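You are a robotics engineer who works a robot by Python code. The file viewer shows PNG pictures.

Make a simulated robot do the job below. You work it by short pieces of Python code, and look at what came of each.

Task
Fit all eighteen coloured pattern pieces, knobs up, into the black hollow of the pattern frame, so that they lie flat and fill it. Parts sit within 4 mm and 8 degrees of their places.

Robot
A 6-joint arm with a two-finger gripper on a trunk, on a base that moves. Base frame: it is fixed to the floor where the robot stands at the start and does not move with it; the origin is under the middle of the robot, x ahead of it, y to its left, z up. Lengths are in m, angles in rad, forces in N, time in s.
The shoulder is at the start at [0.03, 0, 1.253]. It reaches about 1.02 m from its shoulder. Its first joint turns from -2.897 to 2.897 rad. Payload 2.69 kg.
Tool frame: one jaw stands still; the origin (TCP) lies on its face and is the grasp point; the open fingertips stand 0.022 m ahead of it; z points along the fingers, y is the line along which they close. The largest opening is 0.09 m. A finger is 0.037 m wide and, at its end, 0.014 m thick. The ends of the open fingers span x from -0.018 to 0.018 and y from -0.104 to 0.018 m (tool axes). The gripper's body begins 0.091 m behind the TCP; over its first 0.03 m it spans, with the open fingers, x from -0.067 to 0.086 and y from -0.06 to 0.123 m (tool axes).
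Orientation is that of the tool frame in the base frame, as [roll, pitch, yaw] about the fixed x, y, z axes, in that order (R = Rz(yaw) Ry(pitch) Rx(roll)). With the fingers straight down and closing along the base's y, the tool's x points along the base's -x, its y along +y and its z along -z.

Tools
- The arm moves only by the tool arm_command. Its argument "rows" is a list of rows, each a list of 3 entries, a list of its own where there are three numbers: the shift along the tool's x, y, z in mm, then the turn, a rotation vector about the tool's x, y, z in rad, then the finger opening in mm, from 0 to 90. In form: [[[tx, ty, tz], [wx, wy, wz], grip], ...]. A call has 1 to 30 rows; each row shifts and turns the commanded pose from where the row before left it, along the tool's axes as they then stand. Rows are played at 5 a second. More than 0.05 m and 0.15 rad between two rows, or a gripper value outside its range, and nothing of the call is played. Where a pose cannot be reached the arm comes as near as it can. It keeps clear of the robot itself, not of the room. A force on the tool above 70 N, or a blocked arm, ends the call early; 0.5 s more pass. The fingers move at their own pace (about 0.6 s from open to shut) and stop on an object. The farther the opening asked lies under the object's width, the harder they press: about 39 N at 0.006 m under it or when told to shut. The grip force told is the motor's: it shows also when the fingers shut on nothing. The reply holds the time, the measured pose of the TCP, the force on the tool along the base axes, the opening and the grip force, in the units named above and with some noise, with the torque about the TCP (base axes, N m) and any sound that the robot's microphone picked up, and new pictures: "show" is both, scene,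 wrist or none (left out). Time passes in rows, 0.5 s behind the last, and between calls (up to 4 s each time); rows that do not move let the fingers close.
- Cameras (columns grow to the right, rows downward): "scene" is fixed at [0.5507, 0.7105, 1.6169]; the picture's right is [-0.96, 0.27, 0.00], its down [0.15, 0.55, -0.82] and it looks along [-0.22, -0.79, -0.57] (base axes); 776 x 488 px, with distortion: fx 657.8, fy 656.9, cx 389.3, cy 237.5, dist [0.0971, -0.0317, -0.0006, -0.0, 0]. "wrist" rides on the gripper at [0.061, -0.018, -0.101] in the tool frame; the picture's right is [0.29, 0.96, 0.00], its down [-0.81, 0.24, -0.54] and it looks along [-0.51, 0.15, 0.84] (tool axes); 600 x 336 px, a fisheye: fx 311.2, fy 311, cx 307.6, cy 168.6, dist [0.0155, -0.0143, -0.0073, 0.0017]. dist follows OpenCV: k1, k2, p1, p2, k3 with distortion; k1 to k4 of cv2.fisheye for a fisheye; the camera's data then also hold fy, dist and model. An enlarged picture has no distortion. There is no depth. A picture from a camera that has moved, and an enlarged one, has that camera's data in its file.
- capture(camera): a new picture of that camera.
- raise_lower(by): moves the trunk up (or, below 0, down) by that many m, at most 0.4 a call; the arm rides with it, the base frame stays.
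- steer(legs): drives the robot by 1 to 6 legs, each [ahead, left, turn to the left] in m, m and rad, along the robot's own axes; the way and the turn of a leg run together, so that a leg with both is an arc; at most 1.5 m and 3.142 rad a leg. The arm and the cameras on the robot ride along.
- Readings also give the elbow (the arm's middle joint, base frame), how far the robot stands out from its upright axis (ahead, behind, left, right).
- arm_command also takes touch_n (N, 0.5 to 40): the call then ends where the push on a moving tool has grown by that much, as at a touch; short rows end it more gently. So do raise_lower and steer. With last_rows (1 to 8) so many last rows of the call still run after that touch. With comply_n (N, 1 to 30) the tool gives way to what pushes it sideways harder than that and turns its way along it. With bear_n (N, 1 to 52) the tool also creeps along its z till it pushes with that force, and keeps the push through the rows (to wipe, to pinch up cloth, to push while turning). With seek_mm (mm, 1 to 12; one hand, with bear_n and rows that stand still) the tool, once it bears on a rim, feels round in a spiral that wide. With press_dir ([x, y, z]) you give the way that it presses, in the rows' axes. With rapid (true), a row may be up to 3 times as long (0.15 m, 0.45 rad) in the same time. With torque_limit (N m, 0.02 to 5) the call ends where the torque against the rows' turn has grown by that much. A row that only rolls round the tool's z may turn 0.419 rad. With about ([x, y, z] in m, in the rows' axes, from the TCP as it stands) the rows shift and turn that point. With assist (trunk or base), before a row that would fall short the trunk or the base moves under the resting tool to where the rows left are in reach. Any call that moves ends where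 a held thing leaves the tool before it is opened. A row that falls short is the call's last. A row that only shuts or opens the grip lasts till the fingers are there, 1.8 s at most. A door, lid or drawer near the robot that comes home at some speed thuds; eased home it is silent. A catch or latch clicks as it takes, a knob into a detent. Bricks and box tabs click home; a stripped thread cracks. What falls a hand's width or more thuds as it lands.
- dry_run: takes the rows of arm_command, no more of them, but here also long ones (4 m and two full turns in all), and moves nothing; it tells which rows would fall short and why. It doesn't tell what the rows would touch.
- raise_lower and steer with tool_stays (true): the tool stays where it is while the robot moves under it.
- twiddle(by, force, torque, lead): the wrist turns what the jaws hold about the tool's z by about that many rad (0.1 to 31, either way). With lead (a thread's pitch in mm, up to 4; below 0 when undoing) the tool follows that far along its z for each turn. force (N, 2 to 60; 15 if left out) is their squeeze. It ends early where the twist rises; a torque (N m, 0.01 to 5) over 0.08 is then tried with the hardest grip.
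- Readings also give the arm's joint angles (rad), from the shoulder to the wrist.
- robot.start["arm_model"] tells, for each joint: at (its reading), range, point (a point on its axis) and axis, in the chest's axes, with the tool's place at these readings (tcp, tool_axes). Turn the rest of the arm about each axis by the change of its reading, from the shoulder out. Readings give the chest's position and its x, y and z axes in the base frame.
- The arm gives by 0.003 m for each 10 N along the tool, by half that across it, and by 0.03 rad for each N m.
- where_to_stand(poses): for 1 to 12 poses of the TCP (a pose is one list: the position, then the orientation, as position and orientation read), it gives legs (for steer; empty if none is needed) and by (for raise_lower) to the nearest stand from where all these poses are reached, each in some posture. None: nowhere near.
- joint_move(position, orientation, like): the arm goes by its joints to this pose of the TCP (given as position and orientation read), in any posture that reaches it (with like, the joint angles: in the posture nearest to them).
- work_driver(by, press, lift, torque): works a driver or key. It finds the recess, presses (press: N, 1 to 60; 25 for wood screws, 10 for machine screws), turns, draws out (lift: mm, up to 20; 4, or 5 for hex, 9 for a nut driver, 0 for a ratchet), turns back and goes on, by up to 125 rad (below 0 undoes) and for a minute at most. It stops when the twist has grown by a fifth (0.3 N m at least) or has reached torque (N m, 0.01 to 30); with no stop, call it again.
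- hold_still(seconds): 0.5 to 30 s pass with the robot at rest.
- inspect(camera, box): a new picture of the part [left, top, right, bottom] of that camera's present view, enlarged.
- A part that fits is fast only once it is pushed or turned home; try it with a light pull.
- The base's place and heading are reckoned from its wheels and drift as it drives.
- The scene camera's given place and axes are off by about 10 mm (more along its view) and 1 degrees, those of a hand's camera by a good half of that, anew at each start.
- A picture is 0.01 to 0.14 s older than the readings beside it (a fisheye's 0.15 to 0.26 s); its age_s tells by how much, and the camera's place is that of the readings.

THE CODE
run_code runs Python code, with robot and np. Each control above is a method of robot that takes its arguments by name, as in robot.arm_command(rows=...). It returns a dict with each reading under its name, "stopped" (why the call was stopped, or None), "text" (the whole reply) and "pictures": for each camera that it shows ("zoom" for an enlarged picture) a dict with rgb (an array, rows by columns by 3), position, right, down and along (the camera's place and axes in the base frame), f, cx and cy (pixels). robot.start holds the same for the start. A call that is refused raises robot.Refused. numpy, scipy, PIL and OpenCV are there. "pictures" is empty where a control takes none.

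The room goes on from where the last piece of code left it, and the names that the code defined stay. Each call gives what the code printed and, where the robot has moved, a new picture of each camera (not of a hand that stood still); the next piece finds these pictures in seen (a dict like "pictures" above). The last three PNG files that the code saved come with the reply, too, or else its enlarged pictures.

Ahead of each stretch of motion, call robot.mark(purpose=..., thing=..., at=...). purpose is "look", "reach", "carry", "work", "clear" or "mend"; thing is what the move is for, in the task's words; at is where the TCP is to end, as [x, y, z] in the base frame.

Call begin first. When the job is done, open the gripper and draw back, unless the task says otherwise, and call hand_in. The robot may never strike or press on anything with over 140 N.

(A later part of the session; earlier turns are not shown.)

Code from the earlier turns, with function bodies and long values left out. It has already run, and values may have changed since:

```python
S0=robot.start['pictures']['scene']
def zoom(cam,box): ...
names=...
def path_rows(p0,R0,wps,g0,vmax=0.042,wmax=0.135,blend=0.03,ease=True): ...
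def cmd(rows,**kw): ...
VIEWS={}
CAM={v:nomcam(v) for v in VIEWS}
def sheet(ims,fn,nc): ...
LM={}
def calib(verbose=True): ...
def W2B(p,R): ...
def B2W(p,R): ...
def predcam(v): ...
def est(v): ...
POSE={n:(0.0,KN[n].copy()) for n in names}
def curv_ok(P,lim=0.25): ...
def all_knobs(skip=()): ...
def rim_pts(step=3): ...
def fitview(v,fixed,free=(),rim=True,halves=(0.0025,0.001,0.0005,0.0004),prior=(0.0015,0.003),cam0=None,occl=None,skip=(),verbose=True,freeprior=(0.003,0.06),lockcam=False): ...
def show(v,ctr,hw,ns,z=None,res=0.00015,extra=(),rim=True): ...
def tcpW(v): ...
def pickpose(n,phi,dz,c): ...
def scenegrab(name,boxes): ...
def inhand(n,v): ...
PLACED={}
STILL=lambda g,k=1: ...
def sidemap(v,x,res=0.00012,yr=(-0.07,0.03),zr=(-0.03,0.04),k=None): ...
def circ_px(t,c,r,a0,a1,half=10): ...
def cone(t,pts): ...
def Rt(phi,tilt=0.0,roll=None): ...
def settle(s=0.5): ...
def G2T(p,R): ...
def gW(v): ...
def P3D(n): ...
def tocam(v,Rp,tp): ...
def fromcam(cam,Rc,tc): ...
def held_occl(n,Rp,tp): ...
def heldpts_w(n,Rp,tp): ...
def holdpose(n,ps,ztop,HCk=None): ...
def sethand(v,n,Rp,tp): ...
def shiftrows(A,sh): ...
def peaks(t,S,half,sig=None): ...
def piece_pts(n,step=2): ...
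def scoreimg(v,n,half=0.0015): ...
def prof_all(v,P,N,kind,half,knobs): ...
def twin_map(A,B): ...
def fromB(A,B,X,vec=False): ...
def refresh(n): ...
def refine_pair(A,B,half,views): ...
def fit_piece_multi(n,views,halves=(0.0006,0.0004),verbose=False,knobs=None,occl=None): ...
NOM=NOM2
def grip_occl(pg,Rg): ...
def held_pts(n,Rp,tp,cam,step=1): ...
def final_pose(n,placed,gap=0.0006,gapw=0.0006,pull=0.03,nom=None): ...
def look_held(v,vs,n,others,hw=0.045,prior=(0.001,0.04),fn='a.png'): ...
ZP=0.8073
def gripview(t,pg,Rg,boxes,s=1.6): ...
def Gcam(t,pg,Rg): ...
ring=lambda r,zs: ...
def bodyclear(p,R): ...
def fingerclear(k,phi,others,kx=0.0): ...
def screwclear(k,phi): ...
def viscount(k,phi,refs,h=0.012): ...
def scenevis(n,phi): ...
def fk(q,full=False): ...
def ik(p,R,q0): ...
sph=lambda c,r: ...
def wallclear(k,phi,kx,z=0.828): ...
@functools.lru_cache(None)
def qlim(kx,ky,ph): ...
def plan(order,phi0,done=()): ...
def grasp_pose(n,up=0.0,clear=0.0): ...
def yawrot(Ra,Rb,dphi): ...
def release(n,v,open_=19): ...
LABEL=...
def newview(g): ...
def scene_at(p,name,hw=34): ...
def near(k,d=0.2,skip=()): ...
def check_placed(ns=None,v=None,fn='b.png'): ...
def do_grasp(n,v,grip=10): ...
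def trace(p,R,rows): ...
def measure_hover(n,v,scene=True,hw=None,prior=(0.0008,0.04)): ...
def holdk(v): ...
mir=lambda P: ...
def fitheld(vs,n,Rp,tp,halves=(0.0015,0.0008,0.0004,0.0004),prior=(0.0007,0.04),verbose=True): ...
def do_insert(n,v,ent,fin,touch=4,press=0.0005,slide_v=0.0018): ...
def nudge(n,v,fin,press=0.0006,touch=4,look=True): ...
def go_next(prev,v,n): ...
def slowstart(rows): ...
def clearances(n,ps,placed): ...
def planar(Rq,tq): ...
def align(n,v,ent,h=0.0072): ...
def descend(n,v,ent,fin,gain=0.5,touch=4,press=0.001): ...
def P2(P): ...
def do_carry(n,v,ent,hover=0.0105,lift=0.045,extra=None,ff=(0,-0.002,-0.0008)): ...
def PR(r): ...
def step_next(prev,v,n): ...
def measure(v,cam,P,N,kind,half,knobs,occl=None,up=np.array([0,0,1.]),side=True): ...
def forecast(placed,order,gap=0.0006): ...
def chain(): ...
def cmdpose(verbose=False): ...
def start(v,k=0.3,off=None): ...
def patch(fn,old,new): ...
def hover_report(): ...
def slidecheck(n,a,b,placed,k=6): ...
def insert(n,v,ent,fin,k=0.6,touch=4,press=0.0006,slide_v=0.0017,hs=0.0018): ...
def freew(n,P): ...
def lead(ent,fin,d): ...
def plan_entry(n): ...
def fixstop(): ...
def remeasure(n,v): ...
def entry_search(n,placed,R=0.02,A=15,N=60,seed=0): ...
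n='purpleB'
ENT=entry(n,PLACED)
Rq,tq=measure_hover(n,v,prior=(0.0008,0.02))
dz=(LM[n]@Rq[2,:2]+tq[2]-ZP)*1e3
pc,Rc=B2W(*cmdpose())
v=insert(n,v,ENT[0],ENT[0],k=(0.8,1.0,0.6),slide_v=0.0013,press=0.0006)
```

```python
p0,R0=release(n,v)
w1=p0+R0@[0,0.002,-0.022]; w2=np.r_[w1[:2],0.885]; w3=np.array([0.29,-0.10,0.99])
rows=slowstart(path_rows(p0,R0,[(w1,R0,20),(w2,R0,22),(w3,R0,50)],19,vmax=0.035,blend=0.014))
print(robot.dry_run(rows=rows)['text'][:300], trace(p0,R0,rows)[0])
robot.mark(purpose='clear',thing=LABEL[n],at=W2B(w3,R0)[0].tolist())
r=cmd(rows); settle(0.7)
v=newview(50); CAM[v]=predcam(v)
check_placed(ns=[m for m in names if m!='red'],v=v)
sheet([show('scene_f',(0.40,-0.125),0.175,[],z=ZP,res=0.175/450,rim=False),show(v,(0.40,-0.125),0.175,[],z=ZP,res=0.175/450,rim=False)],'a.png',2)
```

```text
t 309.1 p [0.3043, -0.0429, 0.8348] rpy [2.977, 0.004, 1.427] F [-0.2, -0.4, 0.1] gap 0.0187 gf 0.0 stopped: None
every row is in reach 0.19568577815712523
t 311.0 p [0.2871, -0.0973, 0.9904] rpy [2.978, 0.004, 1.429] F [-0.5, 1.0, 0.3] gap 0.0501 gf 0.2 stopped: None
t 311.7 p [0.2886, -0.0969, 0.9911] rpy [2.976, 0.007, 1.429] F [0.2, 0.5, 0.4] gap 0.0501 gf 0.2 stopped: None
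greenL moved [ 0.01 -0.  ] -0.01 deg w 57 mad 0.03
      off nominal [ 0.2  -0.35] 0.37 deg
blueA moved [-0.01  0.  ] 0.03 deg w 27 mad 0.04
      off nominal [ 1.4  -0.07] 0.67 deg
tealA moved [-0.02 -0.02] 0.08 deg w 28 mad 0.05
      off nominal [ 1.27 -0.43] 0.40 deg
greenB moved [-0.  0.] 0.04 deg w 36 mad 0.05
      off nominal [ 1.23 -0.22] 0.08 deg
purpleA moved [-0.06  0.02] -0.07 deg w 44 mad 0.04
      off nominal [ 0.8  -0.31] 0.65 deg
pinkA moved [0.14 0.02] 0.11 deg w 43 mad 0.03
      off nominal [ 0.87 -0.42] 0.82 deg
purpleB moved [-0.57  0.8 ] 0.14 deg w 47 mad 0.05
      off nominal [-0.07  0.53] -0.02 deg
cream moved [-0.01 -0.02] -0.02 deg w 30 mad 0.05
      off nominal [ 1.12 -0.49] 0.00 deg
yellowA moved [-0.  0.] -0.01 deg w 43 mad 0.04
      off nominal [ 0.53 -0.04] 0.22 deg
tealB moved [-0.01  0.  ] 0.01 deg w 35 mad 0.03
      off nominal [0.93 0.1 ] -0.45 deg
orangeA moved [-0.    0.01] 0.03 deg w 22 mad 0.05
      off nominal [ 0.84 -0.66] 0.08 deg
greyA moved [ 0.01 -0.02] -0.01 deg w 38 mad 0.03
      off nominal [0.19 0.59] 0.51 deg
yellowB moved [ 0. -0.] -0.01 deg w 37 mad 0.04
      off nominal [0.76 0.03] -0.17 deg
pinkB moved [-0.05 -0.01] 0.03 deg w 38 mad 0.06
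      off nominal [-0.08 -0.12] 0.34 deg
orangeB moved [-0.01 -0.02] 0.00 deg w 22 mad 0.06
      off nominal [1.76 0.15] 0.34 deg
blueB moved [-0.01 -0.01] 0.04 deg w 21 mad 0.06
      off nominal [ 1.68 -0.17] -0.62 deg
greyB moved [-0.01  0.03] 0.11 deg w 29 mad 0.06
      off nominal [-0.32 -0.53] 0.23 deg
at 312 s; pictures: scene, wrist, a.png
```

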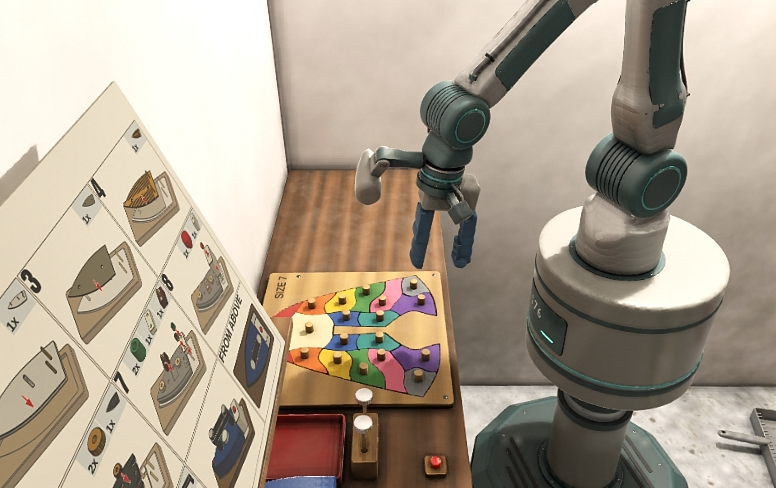

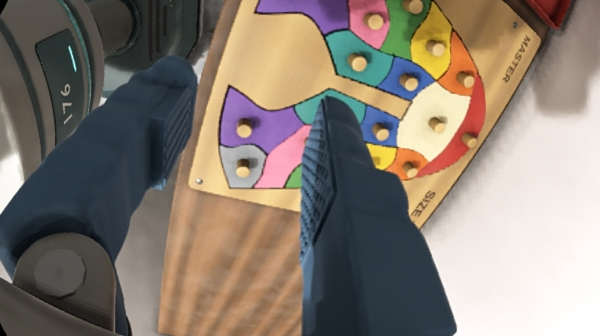

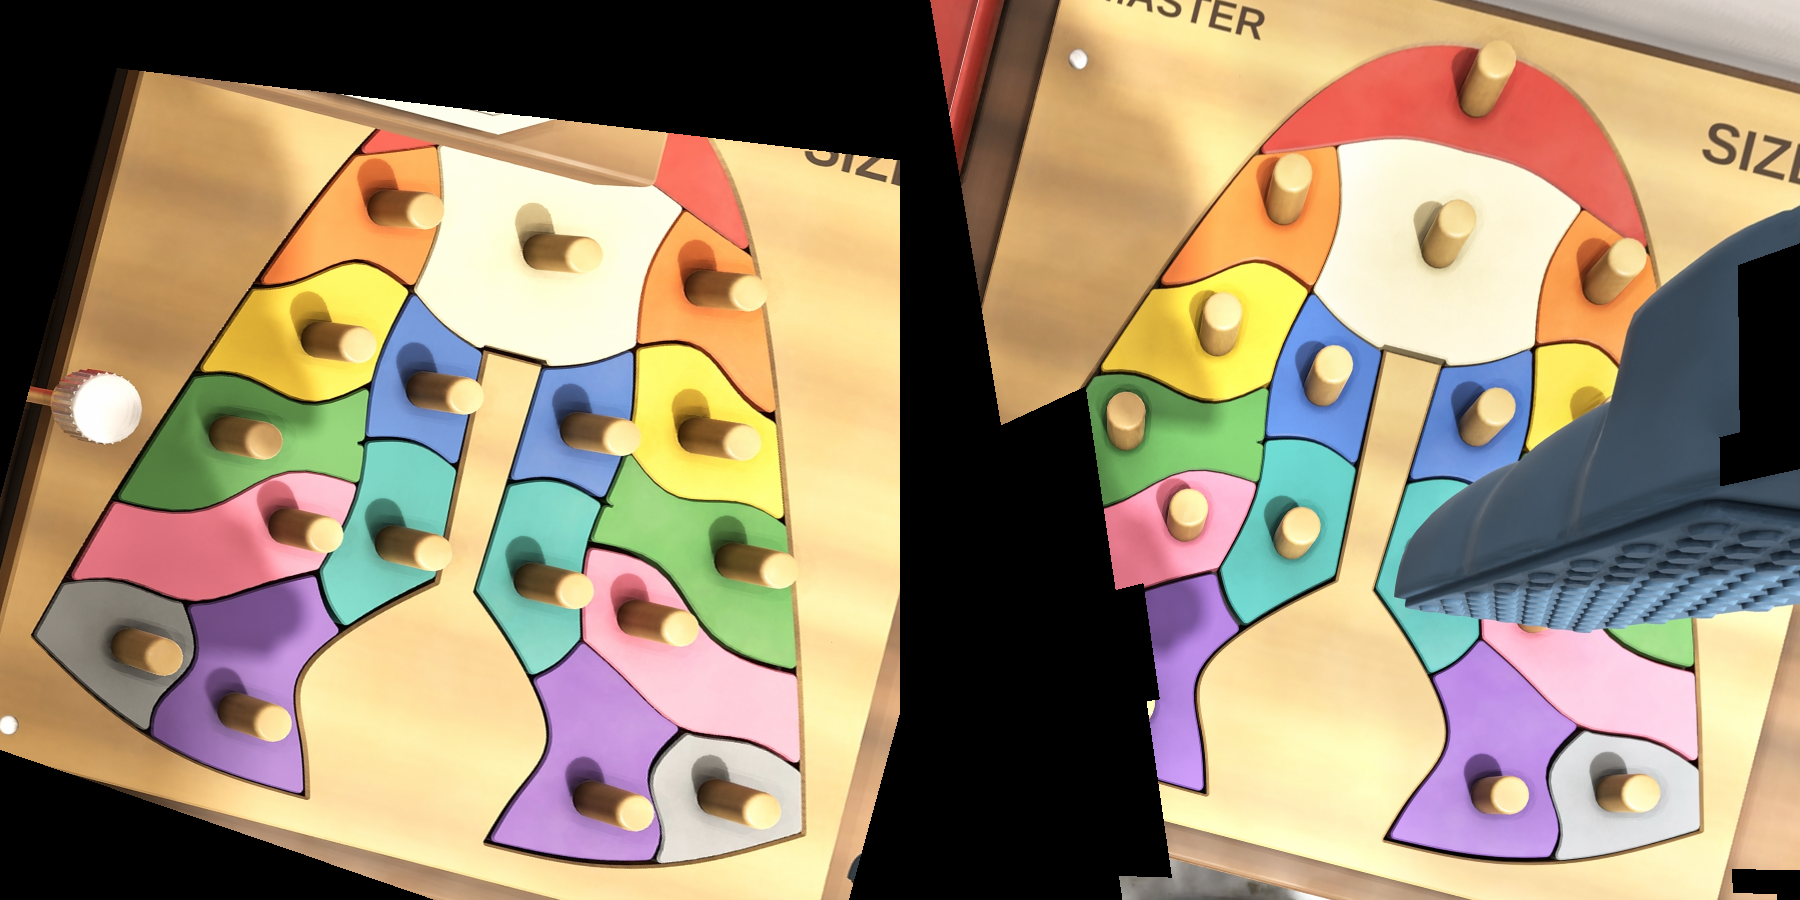

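```python
fitview(v,list(PLACED),prior=(0.002,0.004))
fit_piece_multi('red',[(v,1),('scene_f',1)],halves=(0.001,0.0006),verbose=True)
print({m:(round(float(np.linalg.norm(POSE[m][1]-NOM[m][1])*1e3),1),round(float((np.degrees(POSE[m][0]-NOM[m][0])+180)%360-180),1)) for m in names})
z1=zoom('scene',[272,262,368,400])['rgb']; z2=zoom('scene',[355,262,455,400])['rgb']
za=zoom('scene',[270,268,370,335])['rgb']; zb=zoom('scene',[350,268,450,335])['rgb']; zc=zoom('scene',[270,332,370,399])['rgb']; zd=zoom('scene',[350,332,450,399])['rgb']
sheet([za,zb,zc,zd],'a.png',2)
now=robot.capture(camera='scene')['pictures']['scene']['rgb']; sheet([S0['rgb'],now],'b.png',2)
```

```text
Traceback (most recent call last):
  File "code179", line 1, in <module>
    fitview(v,list(PLACED),prior=(0.002,0.004))
    ~~~~~~~^^^^^^^^^^^^^^^^^^^^^^^^^^^^^^^^^^^^
  File "code41", line 56, in fitview
    m=measure(v,cam,P,N,'rim' if n=='rim' else 'piece',half,knobs,occl)
  File "code103", line 4, in measure
    vis&=~hidden(v,P,cam,knobs)&~hidden(v,P-N*0.0015,cam,knobs)&~hidden(v,P+N*0.0008,cam,knobs)
          ~~~~~~^^^^^^^^^^^^^^^
  File "code24", line 14, in hidden
    u=np.clip(uv[:,0].round().astype(int),0,799); w=np.clip(uv[:,1].round().astype(int),0,535); bad|=FM[g][w,u]>0
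                                                                                                     ~~^^^
KeyError: 50
at 312 s; pictures: none, as the robot has not moved
```

```python
VIEWS[v]['g']=20
fitview(v,list(PLACED),prior=(0.002,0.004))
fit_piece_multi('red',[(v,1),('scene_f',1)],halves=(0.001,0.0006),verbose=True)
print({m:(round(float(np.linalg.norm(POSE[m][1]-NOM[m][1])*1e3),1),round(float((np.degrees(POSE[m][0]-NOM[m][0])+180)%360-180),1)) for m in names})
za=zoom('scene',[270,268,370,335])['rgb']; zb=zoom('scene',[350,268,450,335])['rgb']; zc=zoom('scene',[270,332,370,399])['rgb']; zd=zoom('scene',[350,332,450,399])['rgb']
sheet([za,zb,zc,zd],'a.png',2)
now=robot.capture(camera='scene')['pictures']['scene']['rgb']; sheet([S0['rgb'],now],'b.png',2)
```

```text
v93 cam-pred [-1.18 -0.32  1.07] [ 0.4  0.1 -0.5] sd [0.14 0.17 0.14 0.53 0.51 0.22]
   red:31 -0.11/0.17 cream:77 -0.00/0.06 blueA:48 -0.04/0.06 blueB:79 -0.02/0.06 tealA:116 0.02/0.06 tealB:44 0.00/0.02 orangeB:13 -0.05/0.11 orangeA:66 0.04/0.09 yellowA:108 0.01/0.05 yellowB:17 -0.05/0.06 greenB:7 0.02/0.05 greenL:103 0.01/0.05 pinkA:73 0.04/0.09 pinkB:46 -0.05/0.06 purpleA:46 -0.02/0.05 purpleB:104 0.12/0.12 rim:199 -0.01/0.13
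red moved [-0.  -0.5] -0.15 deg w 39 mad 0.06
{'greenL': (0.4, 0.4), 'blueA': (1.4, 0.7), 'tealA': (1.3, 0.4), 'greenB': (1.2, 0.1), 'purpleA': (0.9, 0.7), 'pinkA': (1.0, 0.8), 'purpleB': (0.5, -0.0), 'cream': (1.2, 0.0), 'yellowA': (0.5, 0.2), 'tealB': (0.9, -0.5), 'orangeA': (1.1, 0.1), 'greyA': (0.6, 0.5), 'yellowB': (0.8, -0.2), 'pinkB': (0.1, 0.3), 'red': (0.7, -0.1), 'orangeB': (1.8, 0.3), 'blueB': (1.7, -0.6), 'greyB': (0.6, 0.2)}
at 312 s; pictures: a.png, b.png
```

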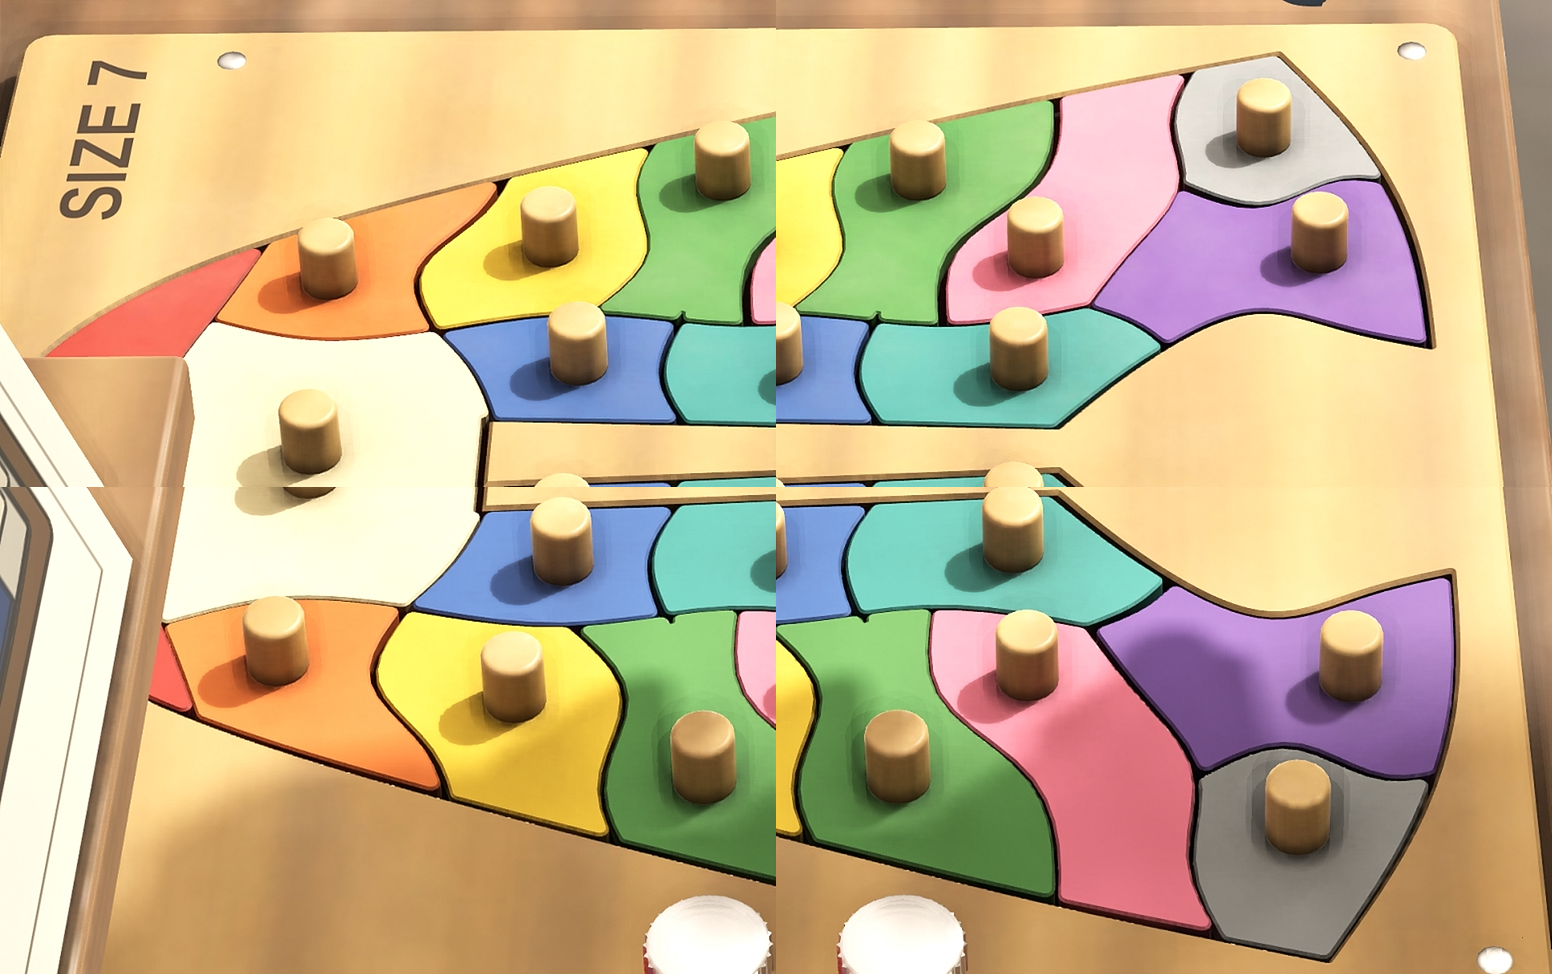

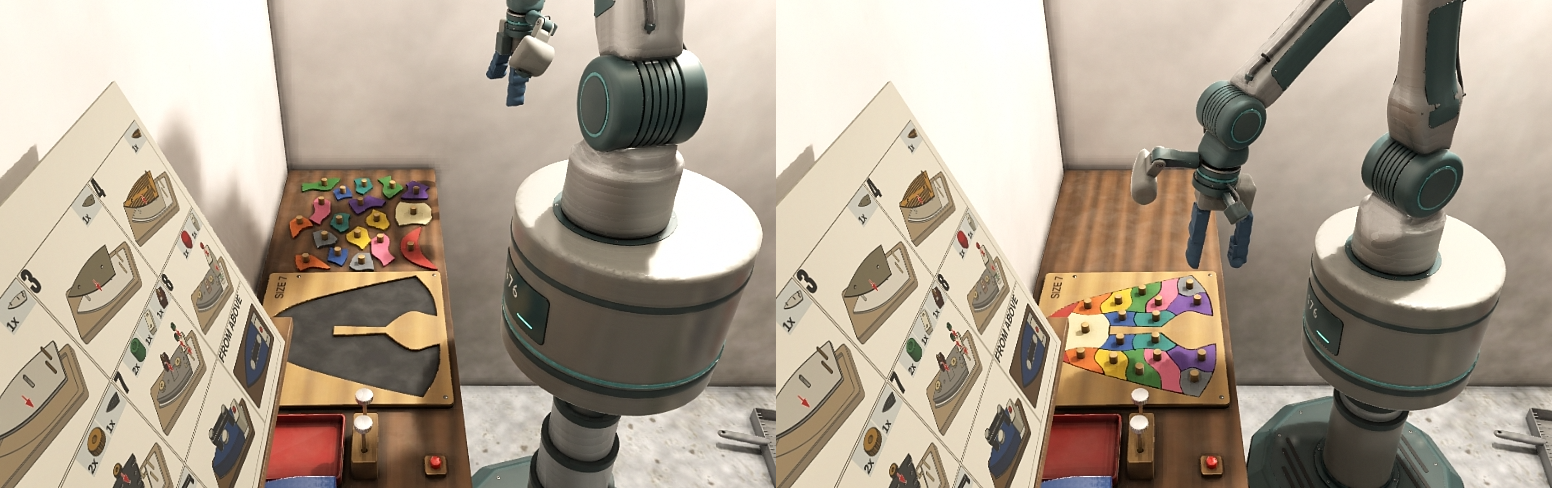

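Request:
hand_in()

```text
Handed in.
```

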